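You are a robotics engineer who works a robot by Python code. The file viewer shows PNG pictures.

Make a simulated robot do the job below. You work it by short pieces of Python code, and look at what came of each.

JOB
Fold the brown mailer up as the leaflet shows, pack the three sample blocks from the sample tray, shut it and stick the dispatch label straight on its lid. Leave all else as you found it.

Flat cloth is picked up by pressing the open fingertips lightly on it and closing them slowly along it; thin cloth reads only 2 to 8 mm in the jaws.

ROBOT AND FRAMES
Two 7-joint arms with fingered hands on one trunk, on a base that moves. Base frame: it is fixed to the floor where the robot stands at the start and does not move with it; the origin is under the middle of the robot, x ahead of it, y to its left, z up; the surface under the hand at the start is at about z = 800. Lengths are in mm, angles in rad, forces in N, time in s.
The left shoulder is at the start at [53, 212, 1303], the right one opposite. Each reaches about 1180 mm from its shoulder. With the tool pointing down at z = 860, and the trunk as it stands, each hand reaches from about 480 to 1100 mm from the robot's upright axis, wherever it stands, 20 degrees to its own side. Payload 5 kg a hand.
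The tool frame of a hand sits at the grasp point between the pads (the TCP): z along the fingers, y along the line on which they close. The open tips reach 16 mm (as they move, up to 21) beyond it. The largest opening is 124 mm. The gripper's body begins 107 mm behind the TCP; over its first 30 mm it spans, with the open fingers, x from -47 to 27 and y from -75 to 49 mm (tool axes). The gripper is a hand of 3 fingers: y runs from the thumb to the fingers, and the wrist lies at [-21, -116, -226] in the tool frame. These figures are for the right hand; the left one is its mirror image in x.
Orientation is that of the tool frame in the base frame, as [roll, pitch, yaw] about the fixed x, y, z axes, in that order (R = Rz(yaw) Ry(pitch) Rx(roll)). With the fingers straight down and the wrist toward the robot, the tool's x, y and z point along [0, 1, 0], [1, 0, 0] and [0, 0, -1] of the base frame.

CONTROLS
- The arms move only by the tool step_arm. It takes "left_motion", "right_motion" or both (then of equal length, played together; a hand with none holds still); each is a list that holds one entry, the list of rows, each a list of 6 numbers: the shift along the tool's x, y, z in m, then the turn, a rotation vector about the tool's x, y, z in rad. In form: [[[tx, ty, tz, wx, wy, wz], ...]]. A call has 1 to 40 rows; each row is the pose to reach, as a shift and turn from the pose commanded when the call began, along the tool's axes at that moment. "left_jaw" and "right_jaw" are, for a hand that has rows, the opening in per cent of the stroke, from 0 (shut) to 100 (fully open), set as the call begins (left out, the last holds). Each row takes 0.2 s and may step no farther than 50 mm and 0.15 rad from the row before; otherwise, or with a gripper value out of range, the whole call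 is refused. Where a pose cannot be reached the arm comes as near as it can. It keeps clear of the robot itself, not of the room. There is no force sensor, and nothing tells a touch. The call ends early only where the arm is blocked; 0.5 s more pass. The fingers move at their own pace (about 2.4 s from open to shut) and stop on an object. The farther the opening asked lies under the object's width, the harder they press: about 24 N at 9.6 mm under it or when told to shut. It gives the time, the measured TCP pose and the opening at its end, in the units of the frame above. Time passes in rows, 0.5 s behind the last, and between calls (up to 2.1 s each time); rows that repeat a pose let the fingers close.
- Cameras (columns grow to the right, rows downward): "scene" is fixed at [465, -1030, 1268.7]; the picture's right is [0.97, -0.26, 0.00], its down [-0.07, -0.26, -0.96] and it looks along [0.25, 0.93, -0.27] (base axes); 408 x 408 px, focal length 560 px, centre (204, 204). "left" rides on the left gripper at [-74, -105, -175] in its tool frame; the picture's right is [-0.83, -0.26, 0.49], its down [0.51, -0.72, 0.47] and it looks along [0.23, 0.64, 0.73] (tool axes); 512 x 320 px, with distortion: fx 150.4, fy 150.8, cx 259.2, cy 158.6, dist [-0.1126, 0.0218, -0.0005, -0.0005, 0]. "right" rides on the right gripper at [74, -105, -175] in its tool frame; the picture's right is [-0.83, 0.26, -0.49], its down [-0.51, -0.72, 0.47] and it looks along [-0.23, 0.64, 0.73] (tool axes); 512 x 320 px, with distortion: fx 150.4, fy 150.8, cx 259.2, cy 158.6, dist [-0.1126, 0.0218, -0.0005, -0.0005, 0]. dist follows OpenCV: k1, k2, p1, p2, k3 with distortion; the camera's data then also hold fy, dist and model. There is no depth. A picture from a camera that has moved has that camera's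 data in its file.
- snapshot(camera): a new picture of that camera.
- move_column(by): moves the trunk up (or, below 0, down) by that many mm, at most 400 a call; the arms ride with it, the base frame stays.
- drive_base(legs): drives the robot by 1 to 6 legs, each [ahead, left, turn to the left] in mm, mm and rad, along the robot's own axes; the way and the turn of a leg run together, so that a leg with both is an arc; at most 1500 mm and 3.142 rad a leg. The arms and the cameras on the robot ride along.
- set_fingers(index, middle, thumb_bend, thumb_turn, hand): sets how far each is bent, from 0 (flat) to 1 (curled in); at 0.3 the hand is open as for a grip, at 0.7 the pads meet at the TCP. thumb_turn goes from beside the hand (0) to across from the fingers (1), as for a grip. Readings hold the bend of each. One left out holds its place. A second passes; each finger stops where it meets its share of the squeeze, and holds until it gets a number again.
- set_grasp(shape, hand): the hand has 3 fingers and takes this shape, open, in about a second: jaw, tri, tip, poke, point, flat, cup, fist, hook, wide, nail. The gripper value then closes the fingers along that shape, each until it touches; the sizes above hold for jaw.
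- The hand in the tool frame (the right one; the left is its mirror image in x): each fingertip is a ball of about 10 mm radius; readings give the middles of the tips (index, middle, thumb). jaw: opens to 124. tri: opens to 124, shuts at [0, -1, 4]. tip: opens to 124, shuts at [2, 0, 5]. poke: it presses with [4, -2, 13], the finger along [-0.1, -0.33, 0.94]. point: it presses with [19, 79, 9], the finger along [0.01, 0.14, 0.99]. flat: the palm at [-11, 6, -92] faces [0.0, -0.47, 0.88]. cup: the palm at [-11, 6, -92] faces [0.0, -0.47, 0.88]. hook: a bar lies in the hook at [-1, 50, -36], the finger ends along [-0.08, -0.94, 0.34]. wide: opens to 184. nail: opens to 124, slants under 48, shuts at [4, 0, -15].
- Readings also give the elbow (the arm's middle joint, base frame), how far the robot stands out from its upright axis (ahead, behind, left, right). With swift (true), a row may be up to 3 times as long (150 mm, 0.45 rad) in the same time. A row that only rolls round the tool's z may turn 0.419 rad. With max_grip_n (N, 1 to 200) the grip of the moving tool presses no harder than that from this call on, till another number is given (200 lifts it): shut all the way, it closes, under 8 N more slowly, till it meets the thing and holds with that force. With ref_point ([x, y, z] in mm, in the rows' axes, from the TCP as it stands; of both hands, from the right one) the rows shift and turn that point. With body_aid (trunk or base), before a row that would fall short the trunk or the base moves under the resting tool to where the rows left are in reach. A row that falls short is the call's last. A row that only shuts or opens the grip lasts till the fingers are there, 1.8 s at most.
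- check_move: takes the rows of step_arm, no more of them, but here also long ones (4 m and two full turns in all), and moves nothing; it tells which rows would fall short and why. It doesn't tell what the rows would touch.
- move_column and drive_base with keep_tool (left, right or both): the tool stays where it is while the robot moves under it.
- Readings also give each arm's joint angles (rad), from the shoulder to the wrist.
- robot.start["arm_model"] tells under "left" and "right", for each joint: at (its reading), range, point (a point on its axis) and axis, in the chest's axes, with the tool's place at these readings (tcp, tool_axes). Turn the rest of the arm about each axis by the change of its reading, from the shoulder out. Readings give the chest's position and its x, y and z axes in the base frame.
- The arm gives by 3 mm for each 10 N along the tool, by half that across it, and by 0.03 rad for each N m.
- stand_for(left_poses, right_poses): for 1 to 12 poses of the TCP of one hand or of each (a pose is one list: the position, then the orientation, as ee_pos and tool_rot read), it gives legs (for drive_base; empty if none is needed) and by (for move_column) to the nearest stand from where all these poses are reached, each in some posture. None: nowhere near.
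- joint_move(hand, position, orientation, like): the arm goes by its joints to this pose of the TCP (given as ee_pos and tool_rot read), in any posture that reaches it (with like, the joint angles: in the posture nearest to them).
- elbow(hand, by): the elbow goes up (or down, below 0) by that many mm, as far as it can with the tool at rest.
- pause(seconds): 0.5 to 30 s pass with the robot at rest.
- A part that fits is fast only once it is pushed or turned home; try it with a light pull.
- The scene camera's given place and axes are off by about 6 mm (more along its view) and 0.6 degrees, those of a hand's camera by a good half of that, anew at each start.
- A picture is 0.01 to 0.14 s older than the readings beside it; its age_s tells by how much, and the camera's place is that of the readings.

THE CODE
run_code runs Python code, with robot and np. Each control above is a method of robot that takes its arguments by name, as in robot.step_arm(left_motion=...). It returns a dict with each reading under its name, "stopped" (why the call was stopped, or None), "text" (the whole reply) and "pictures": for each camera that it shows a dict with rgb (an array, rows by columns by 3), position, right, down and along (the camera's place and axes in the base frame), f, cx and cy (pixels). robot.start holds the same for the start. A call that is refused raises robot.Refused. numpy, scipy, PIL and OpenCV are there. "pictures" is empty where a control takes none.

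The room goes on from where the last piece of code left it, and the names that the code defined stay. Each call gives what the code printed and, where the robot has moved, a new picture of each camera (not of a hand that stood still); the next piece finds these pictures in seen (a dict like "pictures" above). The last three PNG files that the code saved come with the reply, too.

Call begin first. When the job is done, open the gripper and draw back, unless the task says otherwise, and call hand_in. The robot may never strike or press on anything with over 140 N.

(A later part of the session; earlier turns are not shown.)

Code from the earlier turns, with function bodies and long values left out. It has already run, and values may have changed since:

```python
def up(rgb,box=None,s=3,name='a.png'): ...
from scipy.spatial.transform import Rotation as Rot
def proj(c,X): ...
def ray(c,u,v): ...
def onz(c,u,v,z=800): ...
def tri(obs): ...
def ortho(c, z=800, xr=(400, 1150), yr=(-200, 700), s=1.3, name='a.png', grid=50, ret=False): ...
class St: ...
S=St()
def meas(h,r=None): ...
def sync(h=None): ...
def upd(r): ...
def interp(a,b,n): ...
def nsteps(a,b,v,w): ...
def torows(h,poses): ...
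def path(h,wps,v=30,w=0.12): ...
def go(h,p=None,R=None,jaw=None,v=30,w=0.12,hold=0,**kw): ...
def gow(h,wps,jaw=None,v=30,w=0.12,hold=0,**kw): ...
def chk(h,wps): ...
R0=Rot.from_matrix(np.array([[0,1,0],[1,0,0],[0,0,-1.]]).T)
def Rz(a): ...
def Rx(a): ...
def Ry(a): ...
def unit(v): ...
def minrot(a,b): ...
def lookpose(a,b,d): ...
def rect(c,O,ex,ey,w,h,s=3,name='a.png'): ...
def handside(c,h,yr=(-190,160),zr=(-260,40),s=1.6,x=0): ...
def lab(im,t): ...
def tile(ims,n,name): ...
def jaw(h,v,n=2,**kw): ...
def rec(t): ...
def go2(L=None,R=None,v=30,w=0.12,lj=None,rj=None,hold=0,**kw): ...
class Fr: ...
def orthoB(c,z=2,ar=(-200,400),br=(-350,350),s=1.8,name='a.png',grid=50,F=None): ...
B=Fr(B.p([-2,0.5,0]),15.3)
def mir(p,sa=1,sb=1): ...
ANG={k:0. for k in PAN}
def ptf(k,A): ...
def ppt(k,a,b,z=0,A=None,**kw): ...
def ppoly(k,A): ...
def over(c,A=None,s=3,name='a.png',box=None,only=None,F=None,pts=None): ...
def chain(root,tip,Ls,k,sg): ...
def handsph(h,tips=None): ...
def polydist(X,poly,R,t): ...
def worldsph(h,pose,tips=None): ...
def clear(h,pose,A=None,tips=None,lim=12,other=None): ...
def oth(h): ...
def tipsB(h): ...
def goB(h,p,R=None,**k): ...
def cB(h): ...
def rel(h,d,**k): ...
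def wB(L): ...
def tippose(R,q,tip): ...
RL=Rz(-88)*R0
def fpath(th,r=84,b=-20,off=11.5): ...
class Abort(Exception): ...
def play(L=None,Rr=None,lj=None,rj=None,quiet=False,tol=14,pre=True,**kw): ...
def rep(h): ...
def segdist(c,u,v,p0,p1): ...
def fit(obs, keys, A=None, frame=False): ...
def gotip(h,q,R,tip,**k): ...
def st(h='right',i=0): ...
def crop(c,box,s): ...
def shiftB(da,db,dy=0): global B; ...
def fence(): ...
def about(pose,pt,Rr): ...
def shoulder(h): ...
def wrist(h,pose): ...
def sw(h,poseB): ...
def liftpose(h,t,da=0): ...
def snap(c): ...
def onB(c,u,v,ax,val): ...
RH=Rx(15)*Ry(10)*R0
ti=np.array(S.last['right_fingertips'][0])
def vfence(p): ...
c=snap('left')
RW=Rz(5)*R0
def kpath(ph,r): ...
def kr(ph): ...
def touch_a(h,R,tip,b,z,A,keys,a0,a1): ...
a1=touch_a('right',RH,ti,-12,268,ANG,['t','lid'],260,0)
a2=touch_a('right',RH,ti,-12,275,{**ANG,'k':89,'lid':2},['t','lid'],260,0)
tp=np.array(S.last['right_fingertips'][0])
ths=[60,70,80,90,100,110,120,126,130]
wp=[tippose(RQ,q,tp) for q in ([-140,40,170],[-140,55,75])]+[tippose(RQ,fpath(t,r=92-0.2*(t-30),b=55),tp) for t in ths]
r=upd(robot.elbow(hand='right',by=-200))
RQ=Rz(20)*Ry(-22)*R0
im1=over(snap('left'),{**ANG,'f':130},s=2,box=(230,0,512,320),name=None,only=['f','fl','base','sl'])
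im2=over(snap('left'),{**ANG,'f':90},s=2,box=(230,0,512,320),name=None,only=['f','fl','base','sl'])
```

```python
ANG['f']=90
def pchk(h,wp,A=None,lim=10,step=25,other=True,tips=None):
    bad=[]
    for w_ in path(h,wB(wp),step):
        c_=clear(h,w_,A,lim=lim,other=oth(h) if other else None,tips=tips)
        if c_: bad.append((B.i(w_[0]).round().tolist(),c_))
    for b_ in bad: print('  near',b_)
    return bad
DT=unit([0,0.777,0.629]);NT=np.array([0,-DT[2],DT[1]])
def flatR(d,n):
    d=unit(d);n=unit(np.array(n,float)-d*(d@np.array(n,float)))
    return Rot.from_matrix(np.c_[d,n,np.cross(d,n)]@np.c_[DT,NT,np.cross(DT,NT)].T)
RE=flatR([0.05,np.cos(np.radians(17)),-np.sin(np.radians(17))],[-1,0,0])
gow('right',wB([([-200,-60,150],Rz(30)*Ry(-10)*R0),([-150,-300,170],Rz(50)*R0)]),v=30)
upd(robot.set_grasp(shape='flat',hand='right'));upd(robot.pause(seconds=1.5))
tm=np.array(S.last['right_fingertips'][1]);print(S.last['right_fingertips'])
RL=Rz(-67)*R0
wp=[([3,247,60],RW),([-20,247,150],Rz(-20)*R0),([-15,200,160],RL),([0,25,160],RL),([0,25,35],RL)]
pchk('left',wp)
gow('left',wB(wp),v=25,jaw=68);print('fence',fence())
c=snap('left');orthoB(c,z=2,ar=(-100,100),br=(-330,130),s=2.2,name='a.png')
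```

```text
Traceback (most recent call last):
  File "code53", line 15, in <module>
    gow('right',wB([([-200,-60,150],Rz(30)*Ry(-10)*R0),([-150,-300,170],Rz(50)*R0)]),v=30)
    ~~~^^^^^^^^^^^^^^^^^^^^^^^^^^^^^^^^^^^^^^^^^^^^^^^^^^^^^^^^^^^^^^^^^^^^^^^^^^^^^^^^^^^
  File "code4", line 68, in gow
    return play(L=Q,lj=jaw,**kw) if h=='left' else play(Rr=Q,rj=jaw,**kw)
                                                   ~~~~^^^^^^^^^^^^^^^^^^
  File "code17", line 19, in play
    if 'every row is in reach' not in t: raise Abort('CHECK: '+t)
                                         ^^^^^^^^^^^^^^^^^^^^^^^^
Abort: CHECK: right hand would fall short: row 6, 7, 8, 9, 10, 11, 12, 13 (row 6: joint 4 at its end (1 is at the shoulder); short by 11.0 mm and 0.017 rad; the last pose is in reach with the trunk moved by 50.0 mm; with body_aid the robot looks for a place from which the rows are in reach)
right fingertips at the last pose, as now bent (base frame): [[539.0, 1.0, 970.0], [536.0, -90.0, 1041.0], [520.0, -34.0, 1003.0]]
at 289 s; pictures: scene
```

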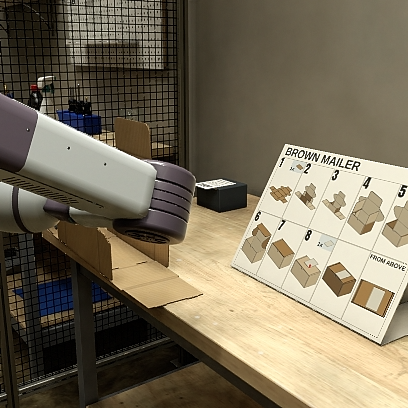

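```python
gow('left',wB([([3,247,60],RW),([-20,247,150],Rz(-20)*R0)]),v=20)
r=upd(robot.drive_base(legs=[[-90,0,0]],keep_tool='both'));print(r['stopped'],r['robot x, y, heading']);sync();print('shoulder-fence',vfence(shoulder('left')),B.i(shoulder('left')).round(),B.i(shoulder('right')).round())
gow('right',wB([([-190,-60,150],Rz(30)*Ry(-10)*R0),([-120,-300,170],Rz(50)*R0)]),v=30)
upd(robot.set_grasp(shape='flat',hand='right'));upd(robot.pause(seconds=1.5))
tm=np.array(S.last['right_fingertips'][1]);print(S.last['right_fingertips'])
RL=Rz(-67)*R0
wp=[([-15,200,160],RL),([0,25,160],RL),([0,25,35],RL)]
pchk('left',wp)
gow('left',wB(wp),v=25,jaw=68);print('fence',fence())
c=snap('left');orthoB(c,z=2,ar=(-100,100),br=(-330,130),s=2.2,name='a.png')
```

```text
l: B=[-20.7 244.9 149.8] err=[-0.7 -2.1 -0.2] rerr=0.004 w=76.6 elbB=[-546.  415.  307.] q=[-0.12, 1.18, 0.61, 2.1, 1.31, -1.1, -0.02]
None [17.3, -176.1, 0.256]
shoulder-fence 626 [-592.  -38.  460.] [-609. -461.  460.]
r: B=[-119.3 -301.9  169. ] err=[ 0.7 -1.9 -1. ] rerr=0.003 w=118.8 elbB=[-300. -825.  440.] q=[1.98, 0.91, -1.7, 2.31, 1.08, -0.92, 0.64]
[[16.1, 118.4, -29.9], [-15.2, 131.9, -24.5], [51.6, 68.8, -58.4]]
  near ([-18.0, 226.0, 154.0], {'dl': (7, 'middle')})
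  near ([-17.0, 219.0, 156.0], {'dl': (9, 'middle')})
l: B=[ 0.9 22.7 34.5] err=[ 0.9 -2.3 -0.5] rerr=0.004 w=83.4 elbB=[-311.  348.  529.] q=[-0.79, 2.14, 0.64, 1.8, 2.33, -0.4, -1.02]
fence 256
at 304 s; pictures: scene, right, left, a.png
```

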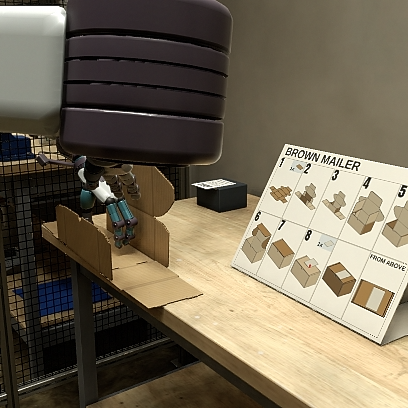

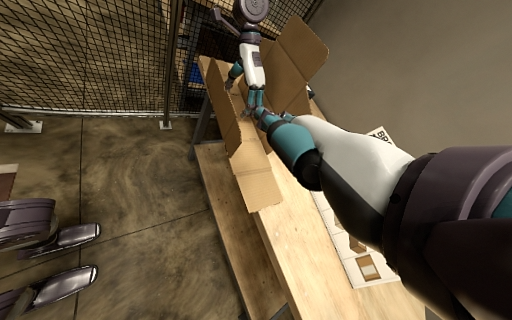

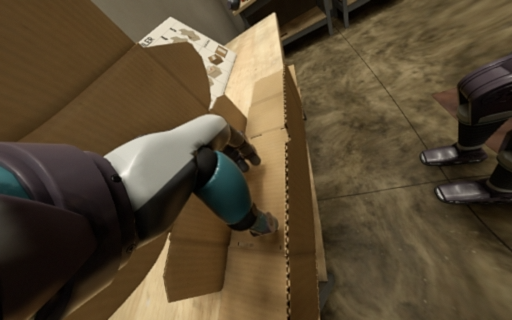

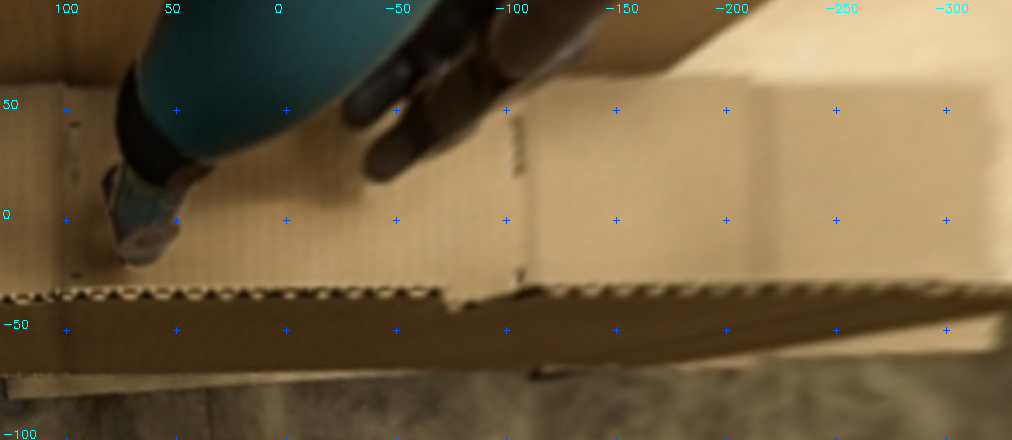

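```python
shiftB(-3.5,0,0.9)
goB('left',[0,25,12],RL,v=5);print(tipsB('left').round(1))
def earpath(k,eps,r,z,off=12.):
    sa=-1 if k[0]=='f' else 1; sb=1 if k[1]=='l' else -1
    return ppt(k,sa*(66+z),sb*(103.5+r),-off,**{k:eps})
def er(e): return 56-0.12*e
wp=[tippose(RE,q,tm) for q in ([-60,-230,130],[-100,-190,60],[-95,-160,32])]
pchk('right',wp)
for e in (0,30,60,90,128):
    w_=tippose(RE,earpath('fr',e,er(e),30),tm);print(e,earpath('fr',e,er(e),30).round(),sw('right',w_),clear('right',B.pose(*w_),{**ANG,'fr':e},lim=20,other=oth('right')))
gow('right',wB(wp),v=25)
over(snap('right'),s=3,box=(100,20,360,260),name='a.png',pts=tipsB('right'))
```

```text
l: B=[ 2.4 23.8 18.6] err=[ 2.4 -1.2  6.6] rerr=0.004 w=83.0 elbB=[-296.  351.  517.] q=[-0.83, 2.14, 0.65, 1.8, 2.32, -0.37, -1.02]
[[ 13.8 -26.5  13.9]
 [ 36.9 -16.3  15.3]
 [-18.2  73.1  14.5]]
  near ([-201.0, -234.0, 70.0], {'fr': (8, 'index')})
0 [ -78. -160.   31.] 625 {'fr': (-3, 'middle')}
30 [ -50. -155.   31.] 649 {'fr': (1, 'middle'), 'sr': (19, 'middle')}
60 [ -30. -138.   31.] 666 {'fr': (1, 'middle'), 'sr': (19, 'middle')}
90 [ -21. -116.   31.] 674 {'fr': (1, 'middle'), 'sr': (19, 'middle')}
128 [-27. -88.  31.] 671 {'base': (19, 'middle'), 'fr': (1, 'middle')}
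r: B=[-201.7 -233.3   69.9] err=[-0.5  0.6 -0.6] rerr=0.006 w=119.0 elbB=[-356. -803.  264.] q=[1.37, 0.86, -1.53, 1.85, 2.5, -0.74, -0.06]
at 310 s; pictures: scene, right, left, a.png
```

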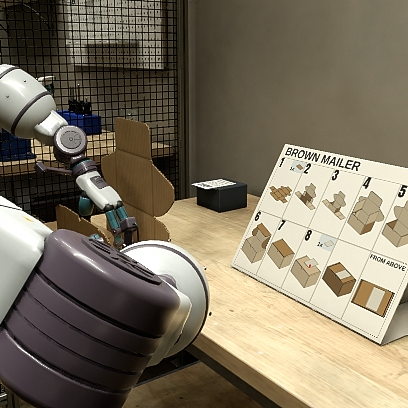

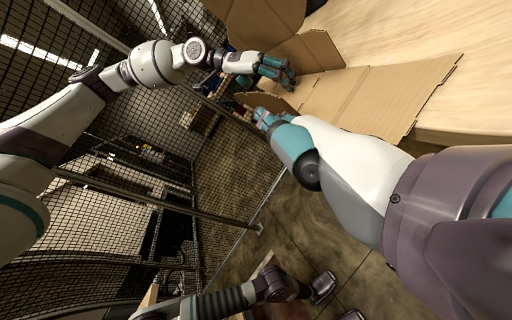

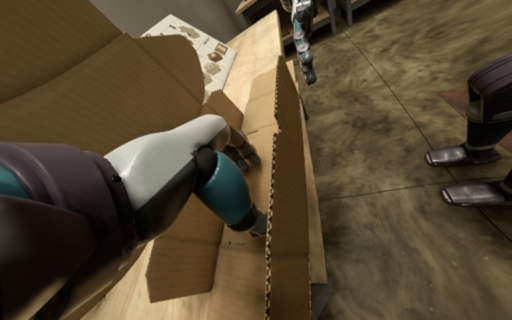

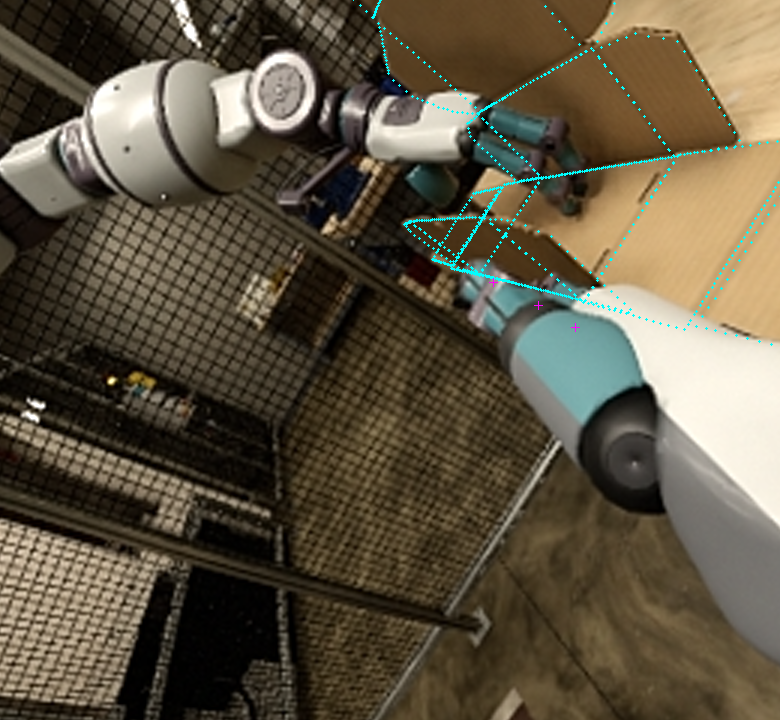

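```python
def foldear(h,k,R,tip,e0,e1,z=30):
    gow(h,wB([tippose(R,earpath(k,e,er(e),z),tip) for e in np.linspace(e0,e1,int((e1-e0)/8)+2)]),v=8,hold=2)
def backear(h,k,R,tip,e1,z=30,out=40):
    sb=1 if k[1]=='l' else -1
    gow(h,wB([tippose(R,earpath(k,e,er(e),z),tip) for e in np.linspace(e1,80,6)]+[tippose(R,earpath(k,80,er(80),z)+[0,sb*out,5],tip)]),v=8,hold=2)
foldear('right','fr',RE,tm,-8,128)
im1=over(snap('left'),{**ANG,'fr':128},s=4,box=(200,60,340,220),name=None,only=['f','fr','base'])
backear('right','fr',RE,tm,128)
im2=over(snap('left'),{**ANG,'fr':90},s=4,box=(200,60,340,220),name=None,only=['f','fr','base'])
tile([im1,im2],2,'a.png')
```

```text
r: B=[-131.7 -164.2   68.1] err=[ 1.2 -2.3 -1.4] rerr=0.005 w=119.0 elbB=[-304. -733.  235.] q=[1.38, 0.66, -1.47, 1.67, 2.44, -0.76, 0.03]
r: B=[-127.9 -238.6   74. ] err=[ 0.8 -1.4 -0.5] rerr=0.003 w=119.0 elbB=[-335. -775.  250.] q=[1.37, 0.77, -1.43, 1.67, 2.48, -0.87, -0.03]
at 318 s; pictures: scene, right, left, a.png
```

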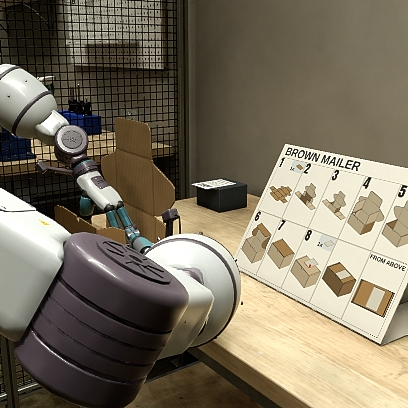

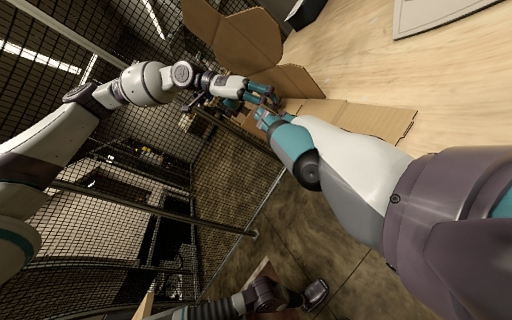

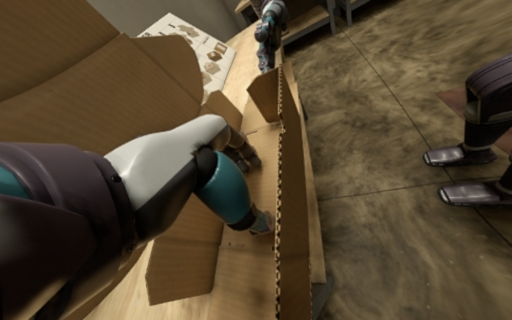

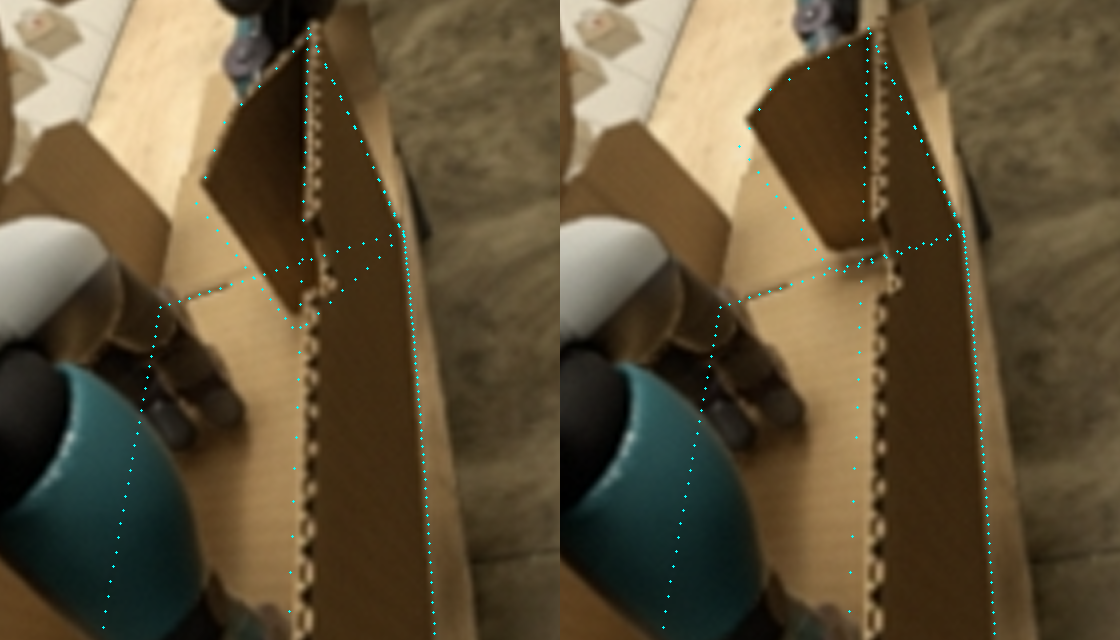

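```python
cl=S.pics['left']
def px(u,v,box,s): return box[0]+u/s,box[1]+v/s
bx=(200,60)
A,_=fit([(cl,*px(748-560,120,bx,4),'fr',(-148,-166.5)),(cl,*px(828-560,252,bx,4),'fr',(-69,-164)),(cl,*px(872-560,500,bx,4),'f',(-167.5,-100),(-167.5,100))],['f','fr'],{**ANG,'fr':85})
foldear('right','fr',RE,tm,72,138)
backear('right','fr',RE,tm,138)
over(snap('left'),{**ANG,'fr':90},s=5,box=(220,60,320,160),name='a.png',only=['f','fr','base'])
```

```text
{'f': 87.9, 'fr': 80.8} res [-0.   0.5  2.5  0.1  0.4]
r: B=[-136.1 -156.3   68.7] err=[ 0.9 -0.2 -0.8] rerr=0.005 w=119.0 elbB=[-302. -731.  232.] q=[1.38, 0.66, -1.48, 1.68, 2.43, -0.74, 0.04]
r: B=[-129.3 -237.4   73.9] err=[-0.6 -0.2 -0.6] rerr=0.004 w=119.0 elbB=[-331. -775.  248.] q=[1.37, 0.77, -1.43, 1.67, 2.48, -0.87, -0.03]
at 325 s; pictures: scene, a.png
```

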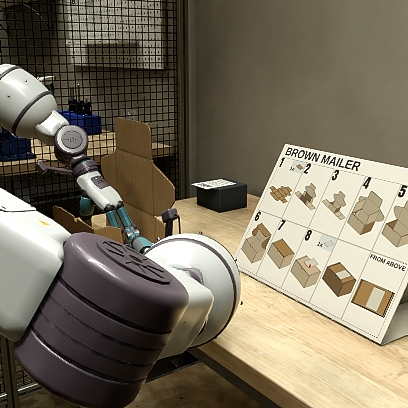

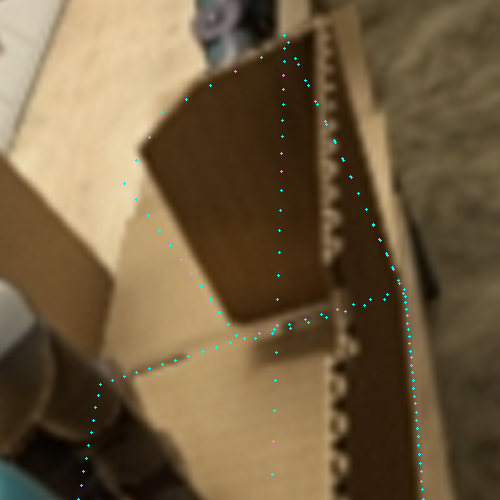

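```python
ANG.update(fr=90,f=84)
RE2=flatR([-0.05,np.cos(np.radians(17)),-np.sin(np.radians(17))],[-1,0,0])
wp=[tippose(RE2,q,tm) for q in ([10,-200,35],[95,-200,32],[92,-160,30])]
pchk('right',wp)
for e in (0,30,60,90,137):
    w_=tippose(RE2,earpath('kr',e,er(e),30),tm);print(e,earpath('kr',e,er(e),30).round(),sw('right',w_),clear('right',B.pose(*w_),{**ANG,'kr':e},lim=20,other=oth('right')))
gow('right',wB(wp),v=20)
foldear('right','kr',RE2,tm,-8,136)
im1=over(snap('right'),{**ANG,'kr':130},s=3,box=(130,0,340,180),name=None)
backear('right','kr',RE2,tm,136,out=80)
im2=over(snap('right'),{**ANG,'kr':90},s=3,box=(130,0,340,180),name=None)
tile([im1,im2],2,'a.png')
over(snap('left'),{**ANG,'kr':90},s=5,box=(190,40,320,170),name='b.png',only=['f','fr','base','kr','k'])
```

```text
near ([-6.0, -244.0, 71.0], {'kr': (10, 'index')})
0 [  79. -160.   31.] 790 {'kr': (-3, 'index')}
30 [  51. -155.   31.] 765 {'kr': (0, 'index')}
60 [  31. -138.   32.] 746 {'kr': (2, 'middle')}
90 [  22. -116.   32.] 738 {'fr': (19, 'middle'), 'kr': (2, 'middle')}
137 [ 31. -83.  32.] 749 {'k': (6, 'index'), 'kr': (0, 'index'), 'other': (18, 'index')}
r: B=[  -7.3 -243.5   70.3] err=[-1.8  0.1 -1.2] rerr=0.006 w=119.0 elbB=[-265. -676.  226.] q=[1.4, 0.52, -1.28, 1.19, 2.45, -1.24, -0.05]
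r: B=[ -67.  -167.7   71.4] err=[-0.1 -0.8 -2. ] rerr=0.003 w=0.0 elbB=[-275. -680.  214.] q=[1.37, 0.53, -1.32, 1.41, 2.39, -1.05, 0.04]
r: B=[ -74.6 -287.2   76.9] err=[-0.3 -0.2 -1.7] rerr=0.003 w=0.0 elbB=[-320. -747.  232.] q=[1.34, 0.7, -1.27, 1.44, 2.44, -1.18, -0.03]
at 337 s; pictures: scene, right, a.png, b.png
```

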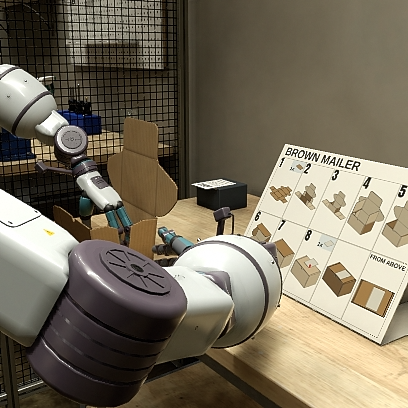

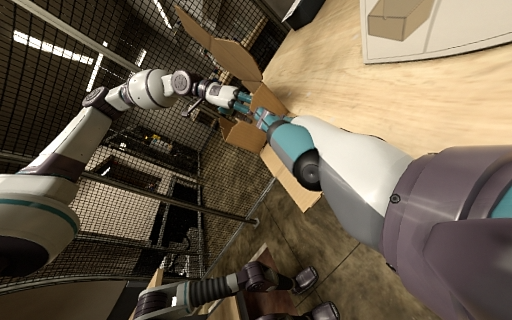

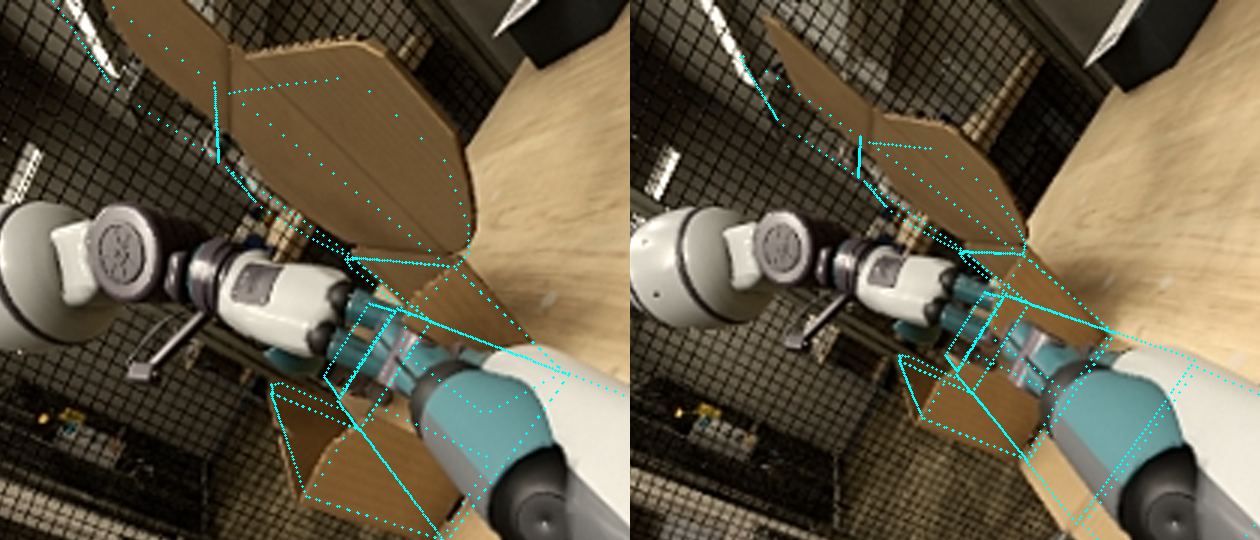

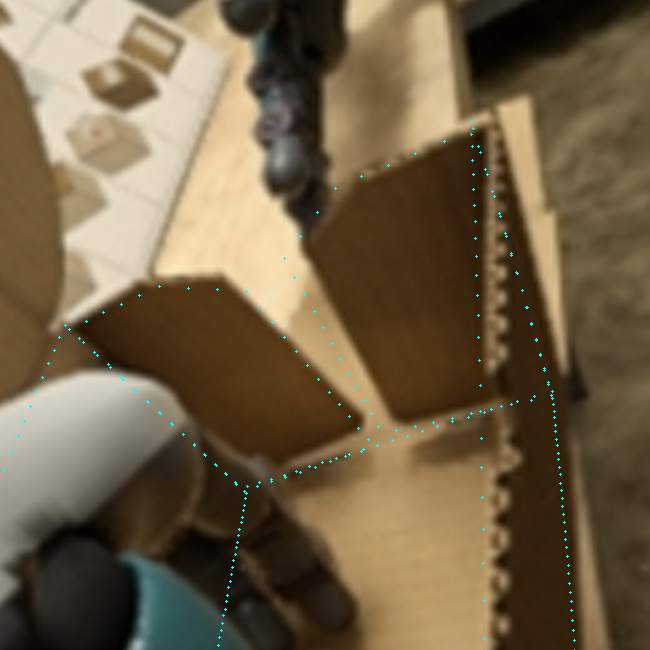

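```python
ANG.update(kr=88,f=81,k=84,lid=0)
wp=[([0,25,165],RL),([-30,200,170],RL),([-80,280,170],Rz(-50)*R0)]
pchk('left',wp);gow('left',wB(wp),v=25)
gow('right',wB([([-70,-290,170],RE2),([-40,-240,180],Rz(60)*R0)]),v=25)
upd(robot.set_grasp(shape='jaw',hand='right'));upd(robot.set_grasp(shape='flat',hand='left'))
r=upd(robot.drive_base(legs=[[60,0,0]],keep_tool='both'));print(r['stopped']);sync()
r=upd(robot.elbow(hand='left',by=-250));print(r['stopped'],B.i(r['left_elbow']).round(),r['left_joint angles'],fence());sync()
RRh=Rz(67)*R0
wp=[([-15,-150,165],RRh),([0,-20,165],RRh),([0,-20,35],RRh)]
jaw('right',68,6)
pchk('right',wp);gow('right',wB(wp),v=25)
c=snap('right');orthoB(c,z=2,ar=(-100,100),br=(-130,330),s=2.2,name='a.png')
```

```text
l: B=[-79.3 280.  170.3] err=[ 0.7 -0.   0.3] rerr=0.006 w=84.7 elbB=[-577.  449.  391.] q=[-0.15, 1.39, 0.57, 1.84, 1.84, -1.09, -0.74]
r: B=[ -40.8 -241.   177.9] err=[-0.8 -1.  -2.1] rerr=0.006 w=0.0 elbB=[-256. -758.  396.] q=[1.82, 0.73, -1.48, 2.03, 1.29, -0.96, 0.24]
None
None [-442.  264.   97.] [0.552, 0.627, 0.67, 1.957, 1.251, -2.002, -0.778] 339
r: B=[  1.4 -19.1  36.6] err=[1.4 0.9 1.6] rerr=0.004 w=85.1 elbB=[-115. -564.  310.] q=[1.68, 0.26, -1.62, 1.74, 1.02, -0.88, 0.36]
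at 358 s; pictures: scene, right, left, a.png
```

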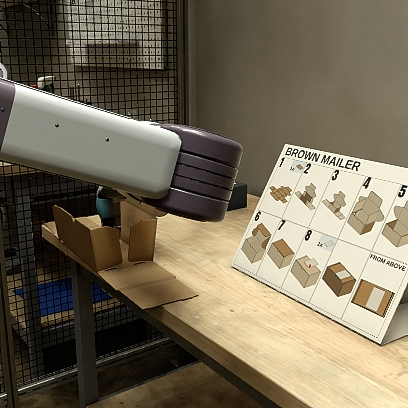

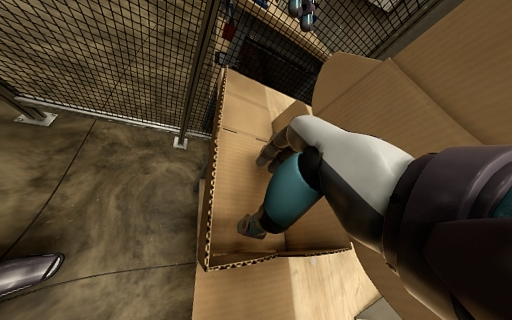

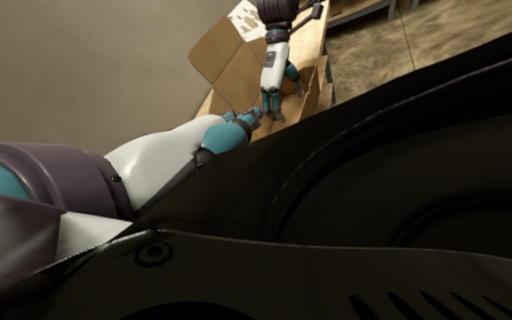

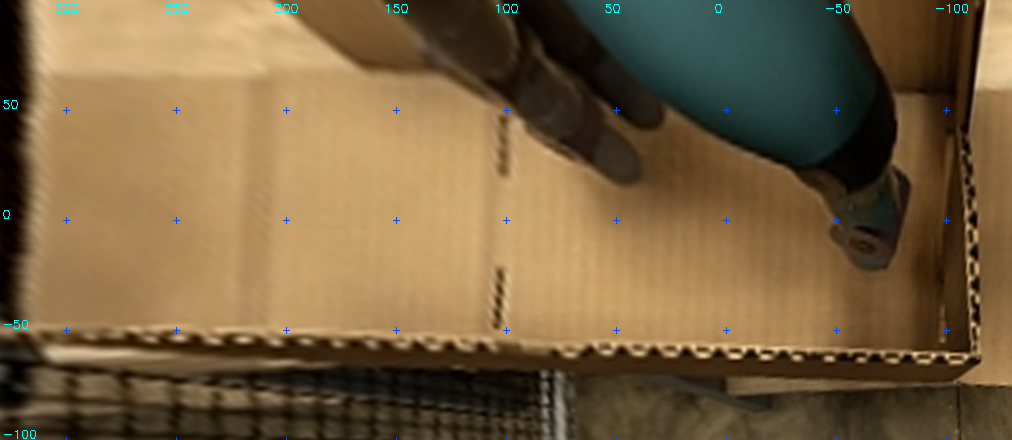

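```python
shiftB(-4.5,1.5,-2.1)
goB('right',[3,-20,30],RRh,quiet=True);goB('right',[3,-20,11.5],RRh,v=5);print(tipsB('right').round(1))
tl=np.array(S.last['left_fingertips'][1]);print(S.last['left_fingertips'])
REL=flatR([0.15,-np.cos(np.radians(19)),-np.sin(np.radians(19))],[-1,0,0])
r=upd(robot.elbow(hand='left',by=130));sync('left')
wp=[tippose(REL,q,tl) for q in ([-90,220,150],[-115,185,70],[-100,160,32])]
pchk('left',wp)
for w_ in wp: print(B.i(wrist('left',B.pose(*w_))).round(),vfence(wrist('left',B.pose(*w_))),sw('left',w_))
gow('left',wB(wp[:1]),v=20);print('fence',fence())
gow('left',wB(wp[1:]),v=20);print('fence',fence())
```

```text
r: B=[  3.  -19.7  18.7] err=[0.  0.3 7.2] rerr=0.004 w=84.4 elbB=[ -94. -569.  297.] q=[1.64, 0.26, -1.63, 1.73, 0.96, -0.87, 0.4]
[[ 15.5  30.3  13.4]
 [ 37.3  21.3  15.1]
 [-17.3 -68.7  14.7]]
[[-16.6, 119.7, -31.6], [14.9, 130.4, -24.2], [-51.4, 69.0, -57.8]]
  near ([-213.0, 222.0, 69.0], {'fl': (2, 'index')})
[-135.  520.  247.] 89 725
[-160.  485.  167.] 122 714
[-145.  460.  129.] 148 720
l: B=[-202.7  280.4  188.5] err=[-0.2 -1.2  1.6] rerr=0.003 w=119.1 elbB=[-558.  392.  286.] q=[0.02, 1.16, 0.41, 1.49, 2.41, -1.85, -0.13]
fence 186
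l: B=[-211.7  221.1   67.4] err=[ 0.8 -0.5 -1.5] rerr=0.002 w=119.1 elbB=[-565.  363.  227.] q=[0.09, 1.03, 0.21, 1.51, 2.27, -1.74, -0.24]
fence 213
at 367 s; pictures: scene, right, left
```

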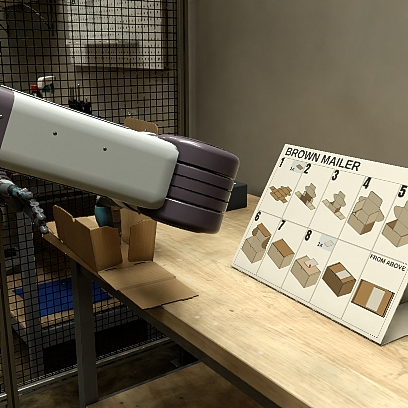

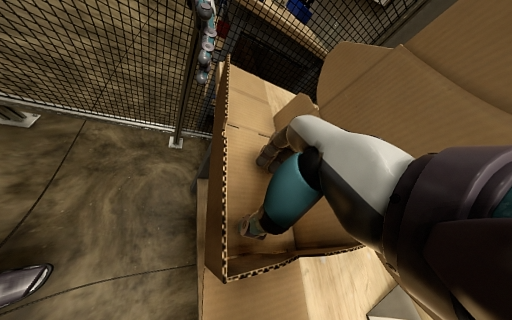

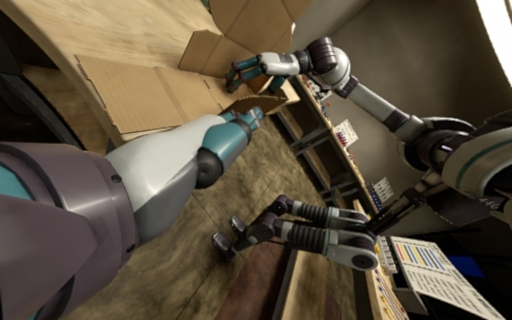

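```python
_play=play
def play(L=None,Rr=None,*a,**k):
    if L:
        m=min(vfence(wrist('left',q)) for q in L)
        if m<104: raise Abort(f'left wrist {m} from the fence')
    r=_play(L,Rr,*a,**k)
    if L and fence()<150: print('WARNING elbow-fence',fence())
    return r
ANG['f']=86
foldear('left','fl',REL,tl,-12,137)
im1=over(snap('right'),{**ANG,'fl':130},s=4,box=(190,30,330,180),name=None,only=['f','fl','base','sl'])
backear('left','fl',REL,tl,137)
im2=over(snap('right'),{**ANG,'fl':90},s=4,box=(190,30,330,180),name=None,only=['f','fl','base','sl'])
tile([im1,im2],2,'a.png')
```

```text
l: B=[-143.6  145.6   70.7] err=[1.3 1.3 0.3] rerr=0.011 w=119.1 elbB=[-514.  347.  197.] q=[0.31, 0.98, 0.03, 1.55, 2.21, -1.64, -0.11]
l: B=[-135.6  225.2   75.8] err=[ 1.5  0.3 -0.1] rerr=0.003 w=119.1 elbB=[-493.  355.  212.] q=[0.39, 1.01, 0.03, 1.35, 2.22, -1.79, -0.19]
at 376 s; pictures: scene, left, a.png
```

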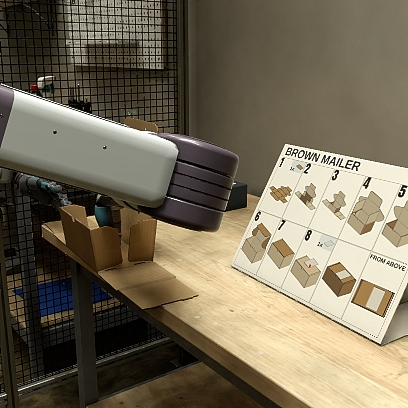

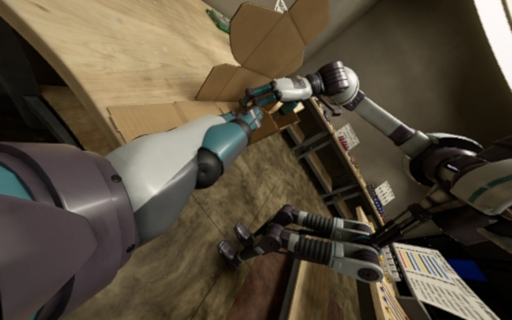

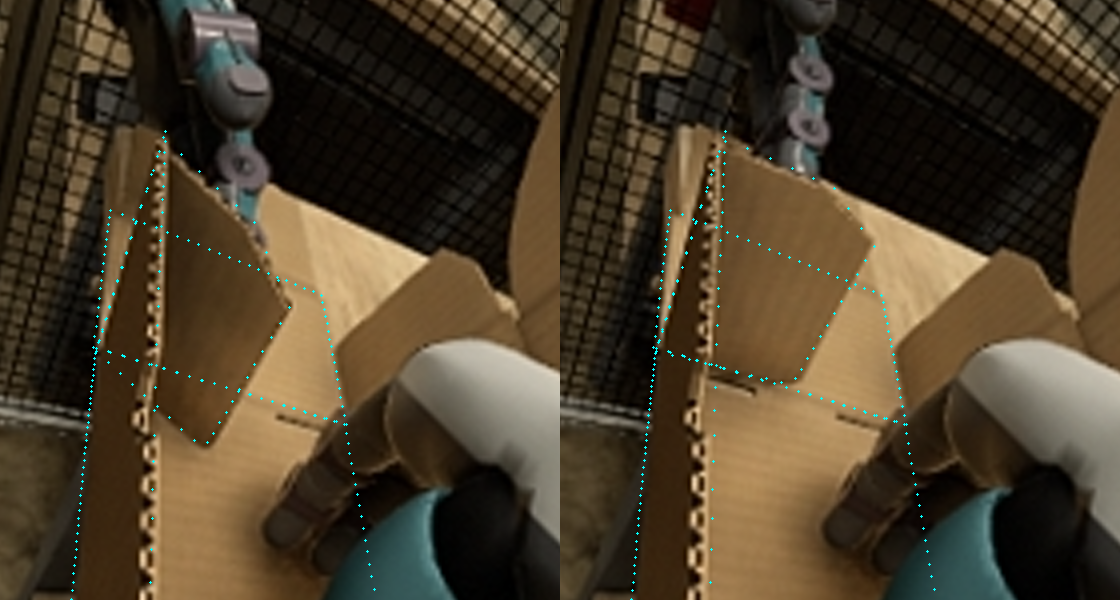

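```python
ANG.update(fl=92,f=84)
REL2=flatR([0.06,-np.cos(np.radians(24)),-np.sin(np.radians(24))],[-1,0,0])
wp=[tippose(REL2,q,tl) for q in ([10,190,30],[97,190,26],[97,160,26])]
b_=pchk('left',wp,lim=6)
print([(vfence(wrist('left',B.pose(*w_))),sw('left',w_)) for w_ in wp])
for e in (0,30,60,90,137):
    w_=tippose(REL2,earpath('kl',e,er(e),27),tl);print(e,clear('left',B.pose(*w_),{**ANG,'kl':e},lim=15,other=oth('left')))
print(chk('left',wB(wp)))
```

```text
[(135, 806), (141, 866), (171, 848)]
0 {'kl': (-6, 'index')}
30 {'kl': (-5, 'index')}
60 {'kl': (-3, 'index')}
90 {'kl': (1, 'index')}
137 {'k': (10, 'index'), 'kl': (1, 'middle'), 'other': (8, 'index')}
every row is in reach
left fingertips at the last pose, as now bent (base frame): [[620.0, 434.0, 859.0], [625.0, 436.0, 826.0], [599.0, 466.0, 914.0]]
at 376 s; pictures: scene
```

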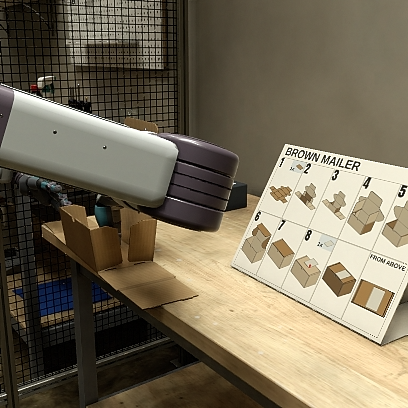

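```python
gow('left',wB(wp),v=20);print('fence',fence())
ANG['k']=87
foldear('left','kl',REL2,tl,-12,137,z=27)
im1=over(snap('right'),{**ANG,'kl':130},s=4,box=(200,30,370,180),name=None,only=['k','kl','base','sl'])
backear('left','kl',REL2,tl,137,z=27,out=60)
im2=over(snap('right'),{**ANG,'kl':90},s=4,box=(200,30,370,180),name=None,only=['k','kl','base','sl'])
tile([im1,im2],2,'a.png')
```

```text
l: B=[ -7.3 227.5  71.4] err=[ 1.5  0.5 -0.7] rerr=0.007 w=119.1 elbB=[-333.  321.  226.] q=[0.99, 0.93, -0.44, 0.95, 2.09, -1.92, -0.24]
fence 273
l: B=[-72.5 150.9  76.8] err=[1.6 1.2 0.8] rerr=0.006 w=0.0 elbB=[-422.  357.  230.] q=[0.7, 1.05, -0.36, 1.38, 2.22, -1.67, -0.12]
l: B=[-80.7 252.1  81.5] err=[1.3 1.7 0.1] rerr=0.006 w=0.0 elbB=[-409.  364.  251.] q=[0.76, 1.08, -0.36, 1.15, 2.22, -1.85, -0.25]
at 388 s; pictures: scene, left, a.png
```

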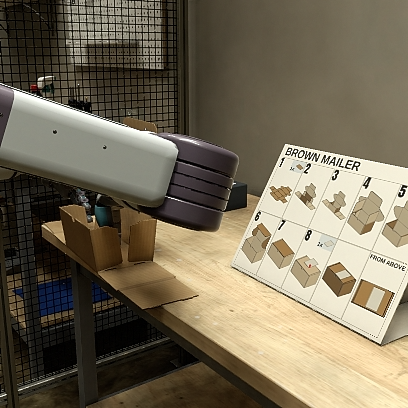

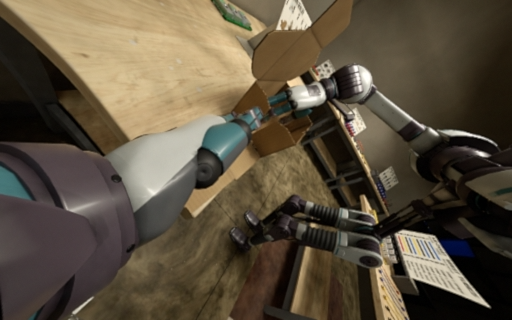

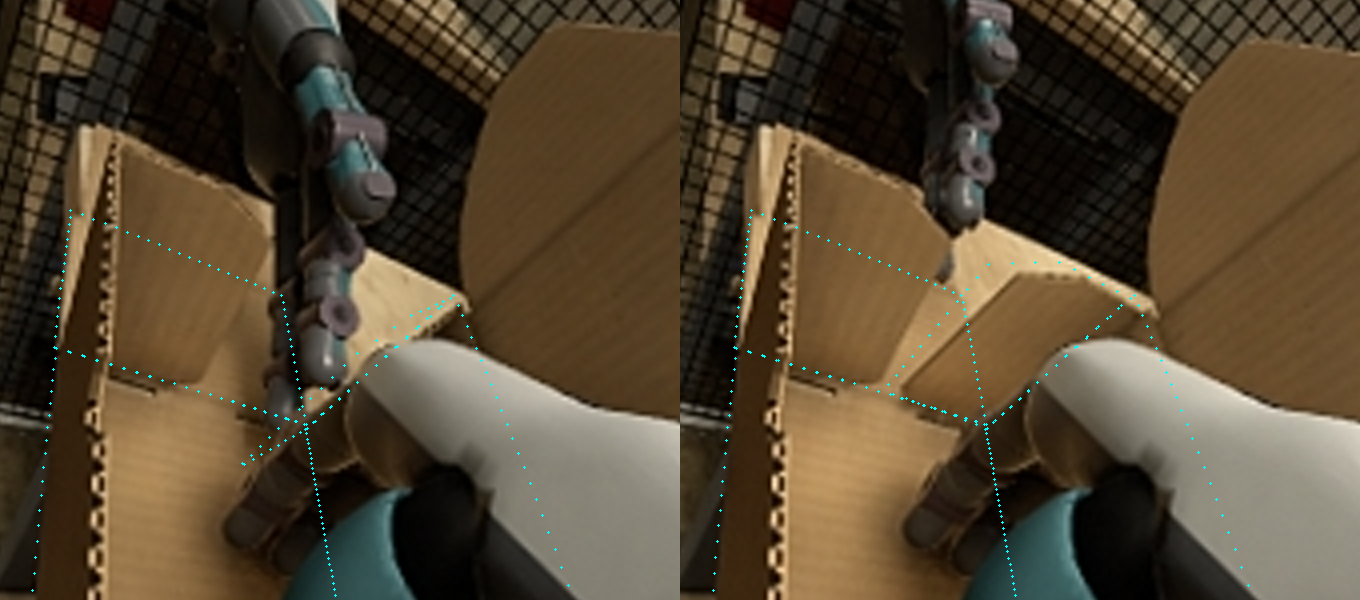

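```python
ANG.update(kl=95,k=81,f=84)
def eartop(a): return [tippose(REL2,q,tl) for q in ([a,87,128],[a,87,100.5],[a,87,128])]
wp=[tippose(REL2,q,tl) for q in ([15,170,130],)]+eartop(29)+eartop(-29)
pchk('left',wp,lim=5)
gow('left',wB(wp[:2]),v=20);gow('left',wB(wp[2:3]),v=5,hold=1);gow('left',wB(wp[3:5]),v=15,quiet=True);gow('left',wB(wp[5:6]),v=5,hold=1)
gow('left',wB([wp[6],tippose(REL2,[-40,190,160],tl)]),v=20)
ANG.update(k=89,f=89)
over(snap('right'),s=3,box=(170,20,400,300),name='a.png',only=['k','kl','base','f','fl','fr','kr','lid','dl'])
over(snap('left'),s=3,box=(130,0,400,200),name='b.png',only=['k','kl','base','f','fl','fr','kr','lid','dl','t'])
```

```text
near ([-77.0, 154.0, 147.0], {'kl': (-6, 'middle')})
  near ([-135.0, 154.0, 147.0], {'fl': (-2, 'middle')})
l: B=[-75.  154.3 174.1] err=[ 1.8  0.4 -0. ] rerr=0.005 w=0.0 elbB=[-429.  382.  277.] q=[0.71, 1.15, -0.3, 1.5, 2.33, -1.68, 0.0]
l: B=[-75.6 156.  147.6] err=[1.2 2.  1. ] rerr=0.009 w=0.0 elbB=[-427.  377.  267.] q=[0.7, 1.13, -0.33, 1.47, 2.31, -1.67, -0.04]
l: B=[-134.2  155.2  145.8] err=[ 0.6  1.2 -0.8] rerr=0.009 w=0.0 elbB=[-477.  403.  311.] q=[0.46, 1.26, -0.22, 1.61, 2.41, -1.56, -0.12]
l: B=[-146.3  259.6  204.7] err=[-0.5  2.7 -1.4] rerr=0.006 w=0.0 elbB=[-484.  417.  379.] q=[0.38, 1.4, -0.13, 1.46, 2.53, -1.73, -0.22]
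at 397 s; pictures: scene, left, a.png, b.png
```

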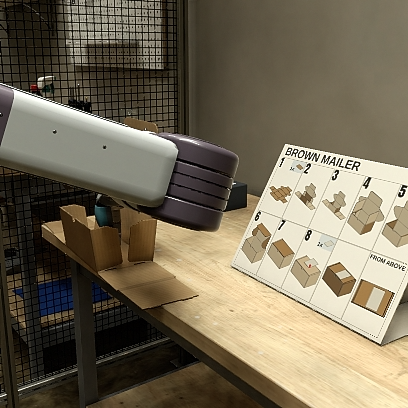

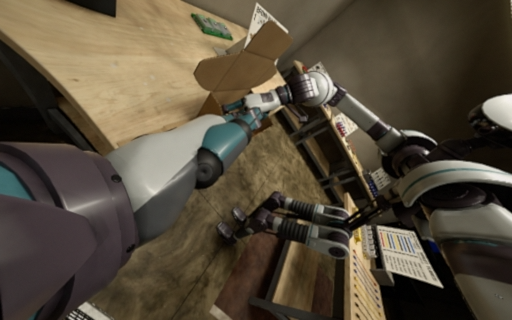

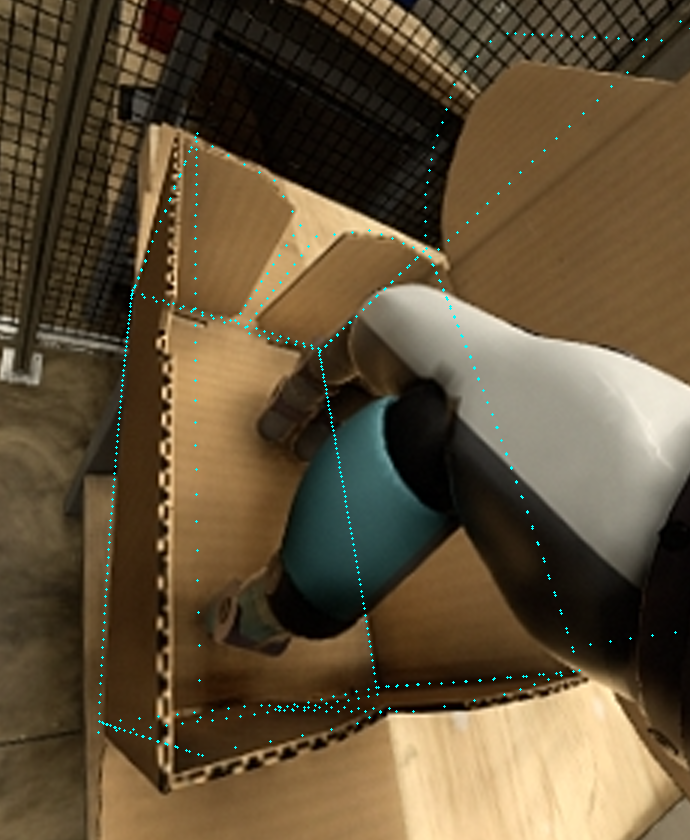

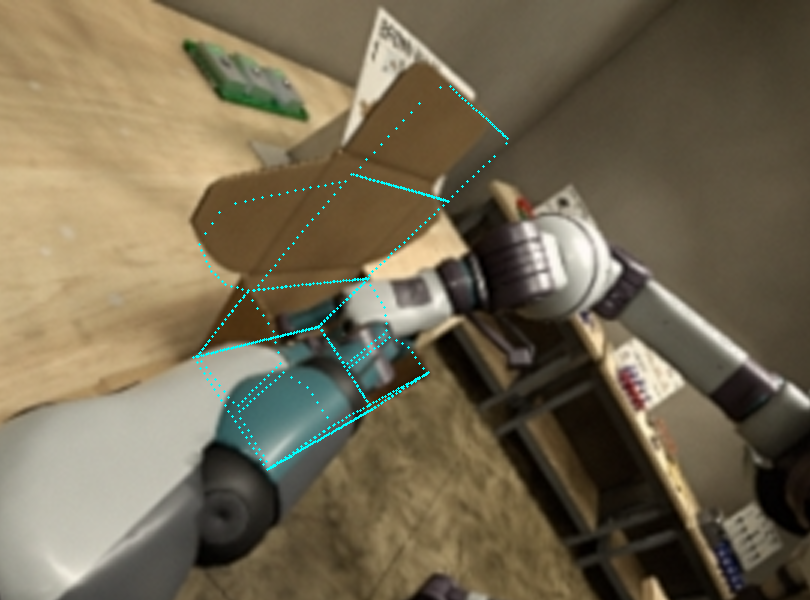

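```python
ANG.update(k=82,f=83)
REL3=flatR([0.45,-0.83,-0.33],[-1,0,0])
wp=[tippose(REL3,q,tl) for q in ([-120,170,130],[-110,70,60],[-76.5,70,60])]
pchk('left',wp,lim=5)
gow('left',wB(wp[:2]),v=20);gow('left',wB(wp[2:]),v=5,hold=2)
bx=(170,30,300,290)
im1=over(snap('right'),{**ANG,'f':90},s=3,box=bx,name=None,only=['f','fl','fr'])
gow('left',wB(wp[1:2]),v=8,hold=2)
im2=over(snap('right'),{**ANG,'f':90},s=3,box=bx,name=None,only=['f','fl','fr'])
upd(robot.pause(seconds=15))
im3=over(snap('right'),{**ANG,'f':90},s=3,box=bx,name=None,only=['f','fl','fr'])
tile([im1,im2,im3],3,'a.png')
```

```text
near ([-222.0, 94.0, 85.0], {'f': (1, 'index'), 'fl': (4, 'index')})
  near ([-205.0, 94.0, 85.0], {'f': (-11, 'middle'), 'fl': (-7, 'middle')})
l: B=[-237.8   94.6   84.4] err=[ 1.   0.8 -1.1] rerr=0.003 w=0.0 elbB=[-578.  426.  446.] q=[1.94, 1.76, -2.24, 1.99, 2.87, -0.88, -0.67]
l: B=[-204.4   94.4   86.1] err=[0.9 0.6 0.6] rerr=0.003 w=0.0 elbB=[-554.  428.  431.] q=[2.1, 1.71, -2.36, 1.94, 2.87, -0.88, -0.63]
l: B=[-237.3   96.    86.8] err=[1.5 2.2 1.3] rerr=0.004 w=0.0 elbB=[-588.  424.  433.] q=[2.07, 1.78, -2.36, 1.98, 2.82, -0.89, -0.63]
at 421 s; pictures: scene, left, a.png
```

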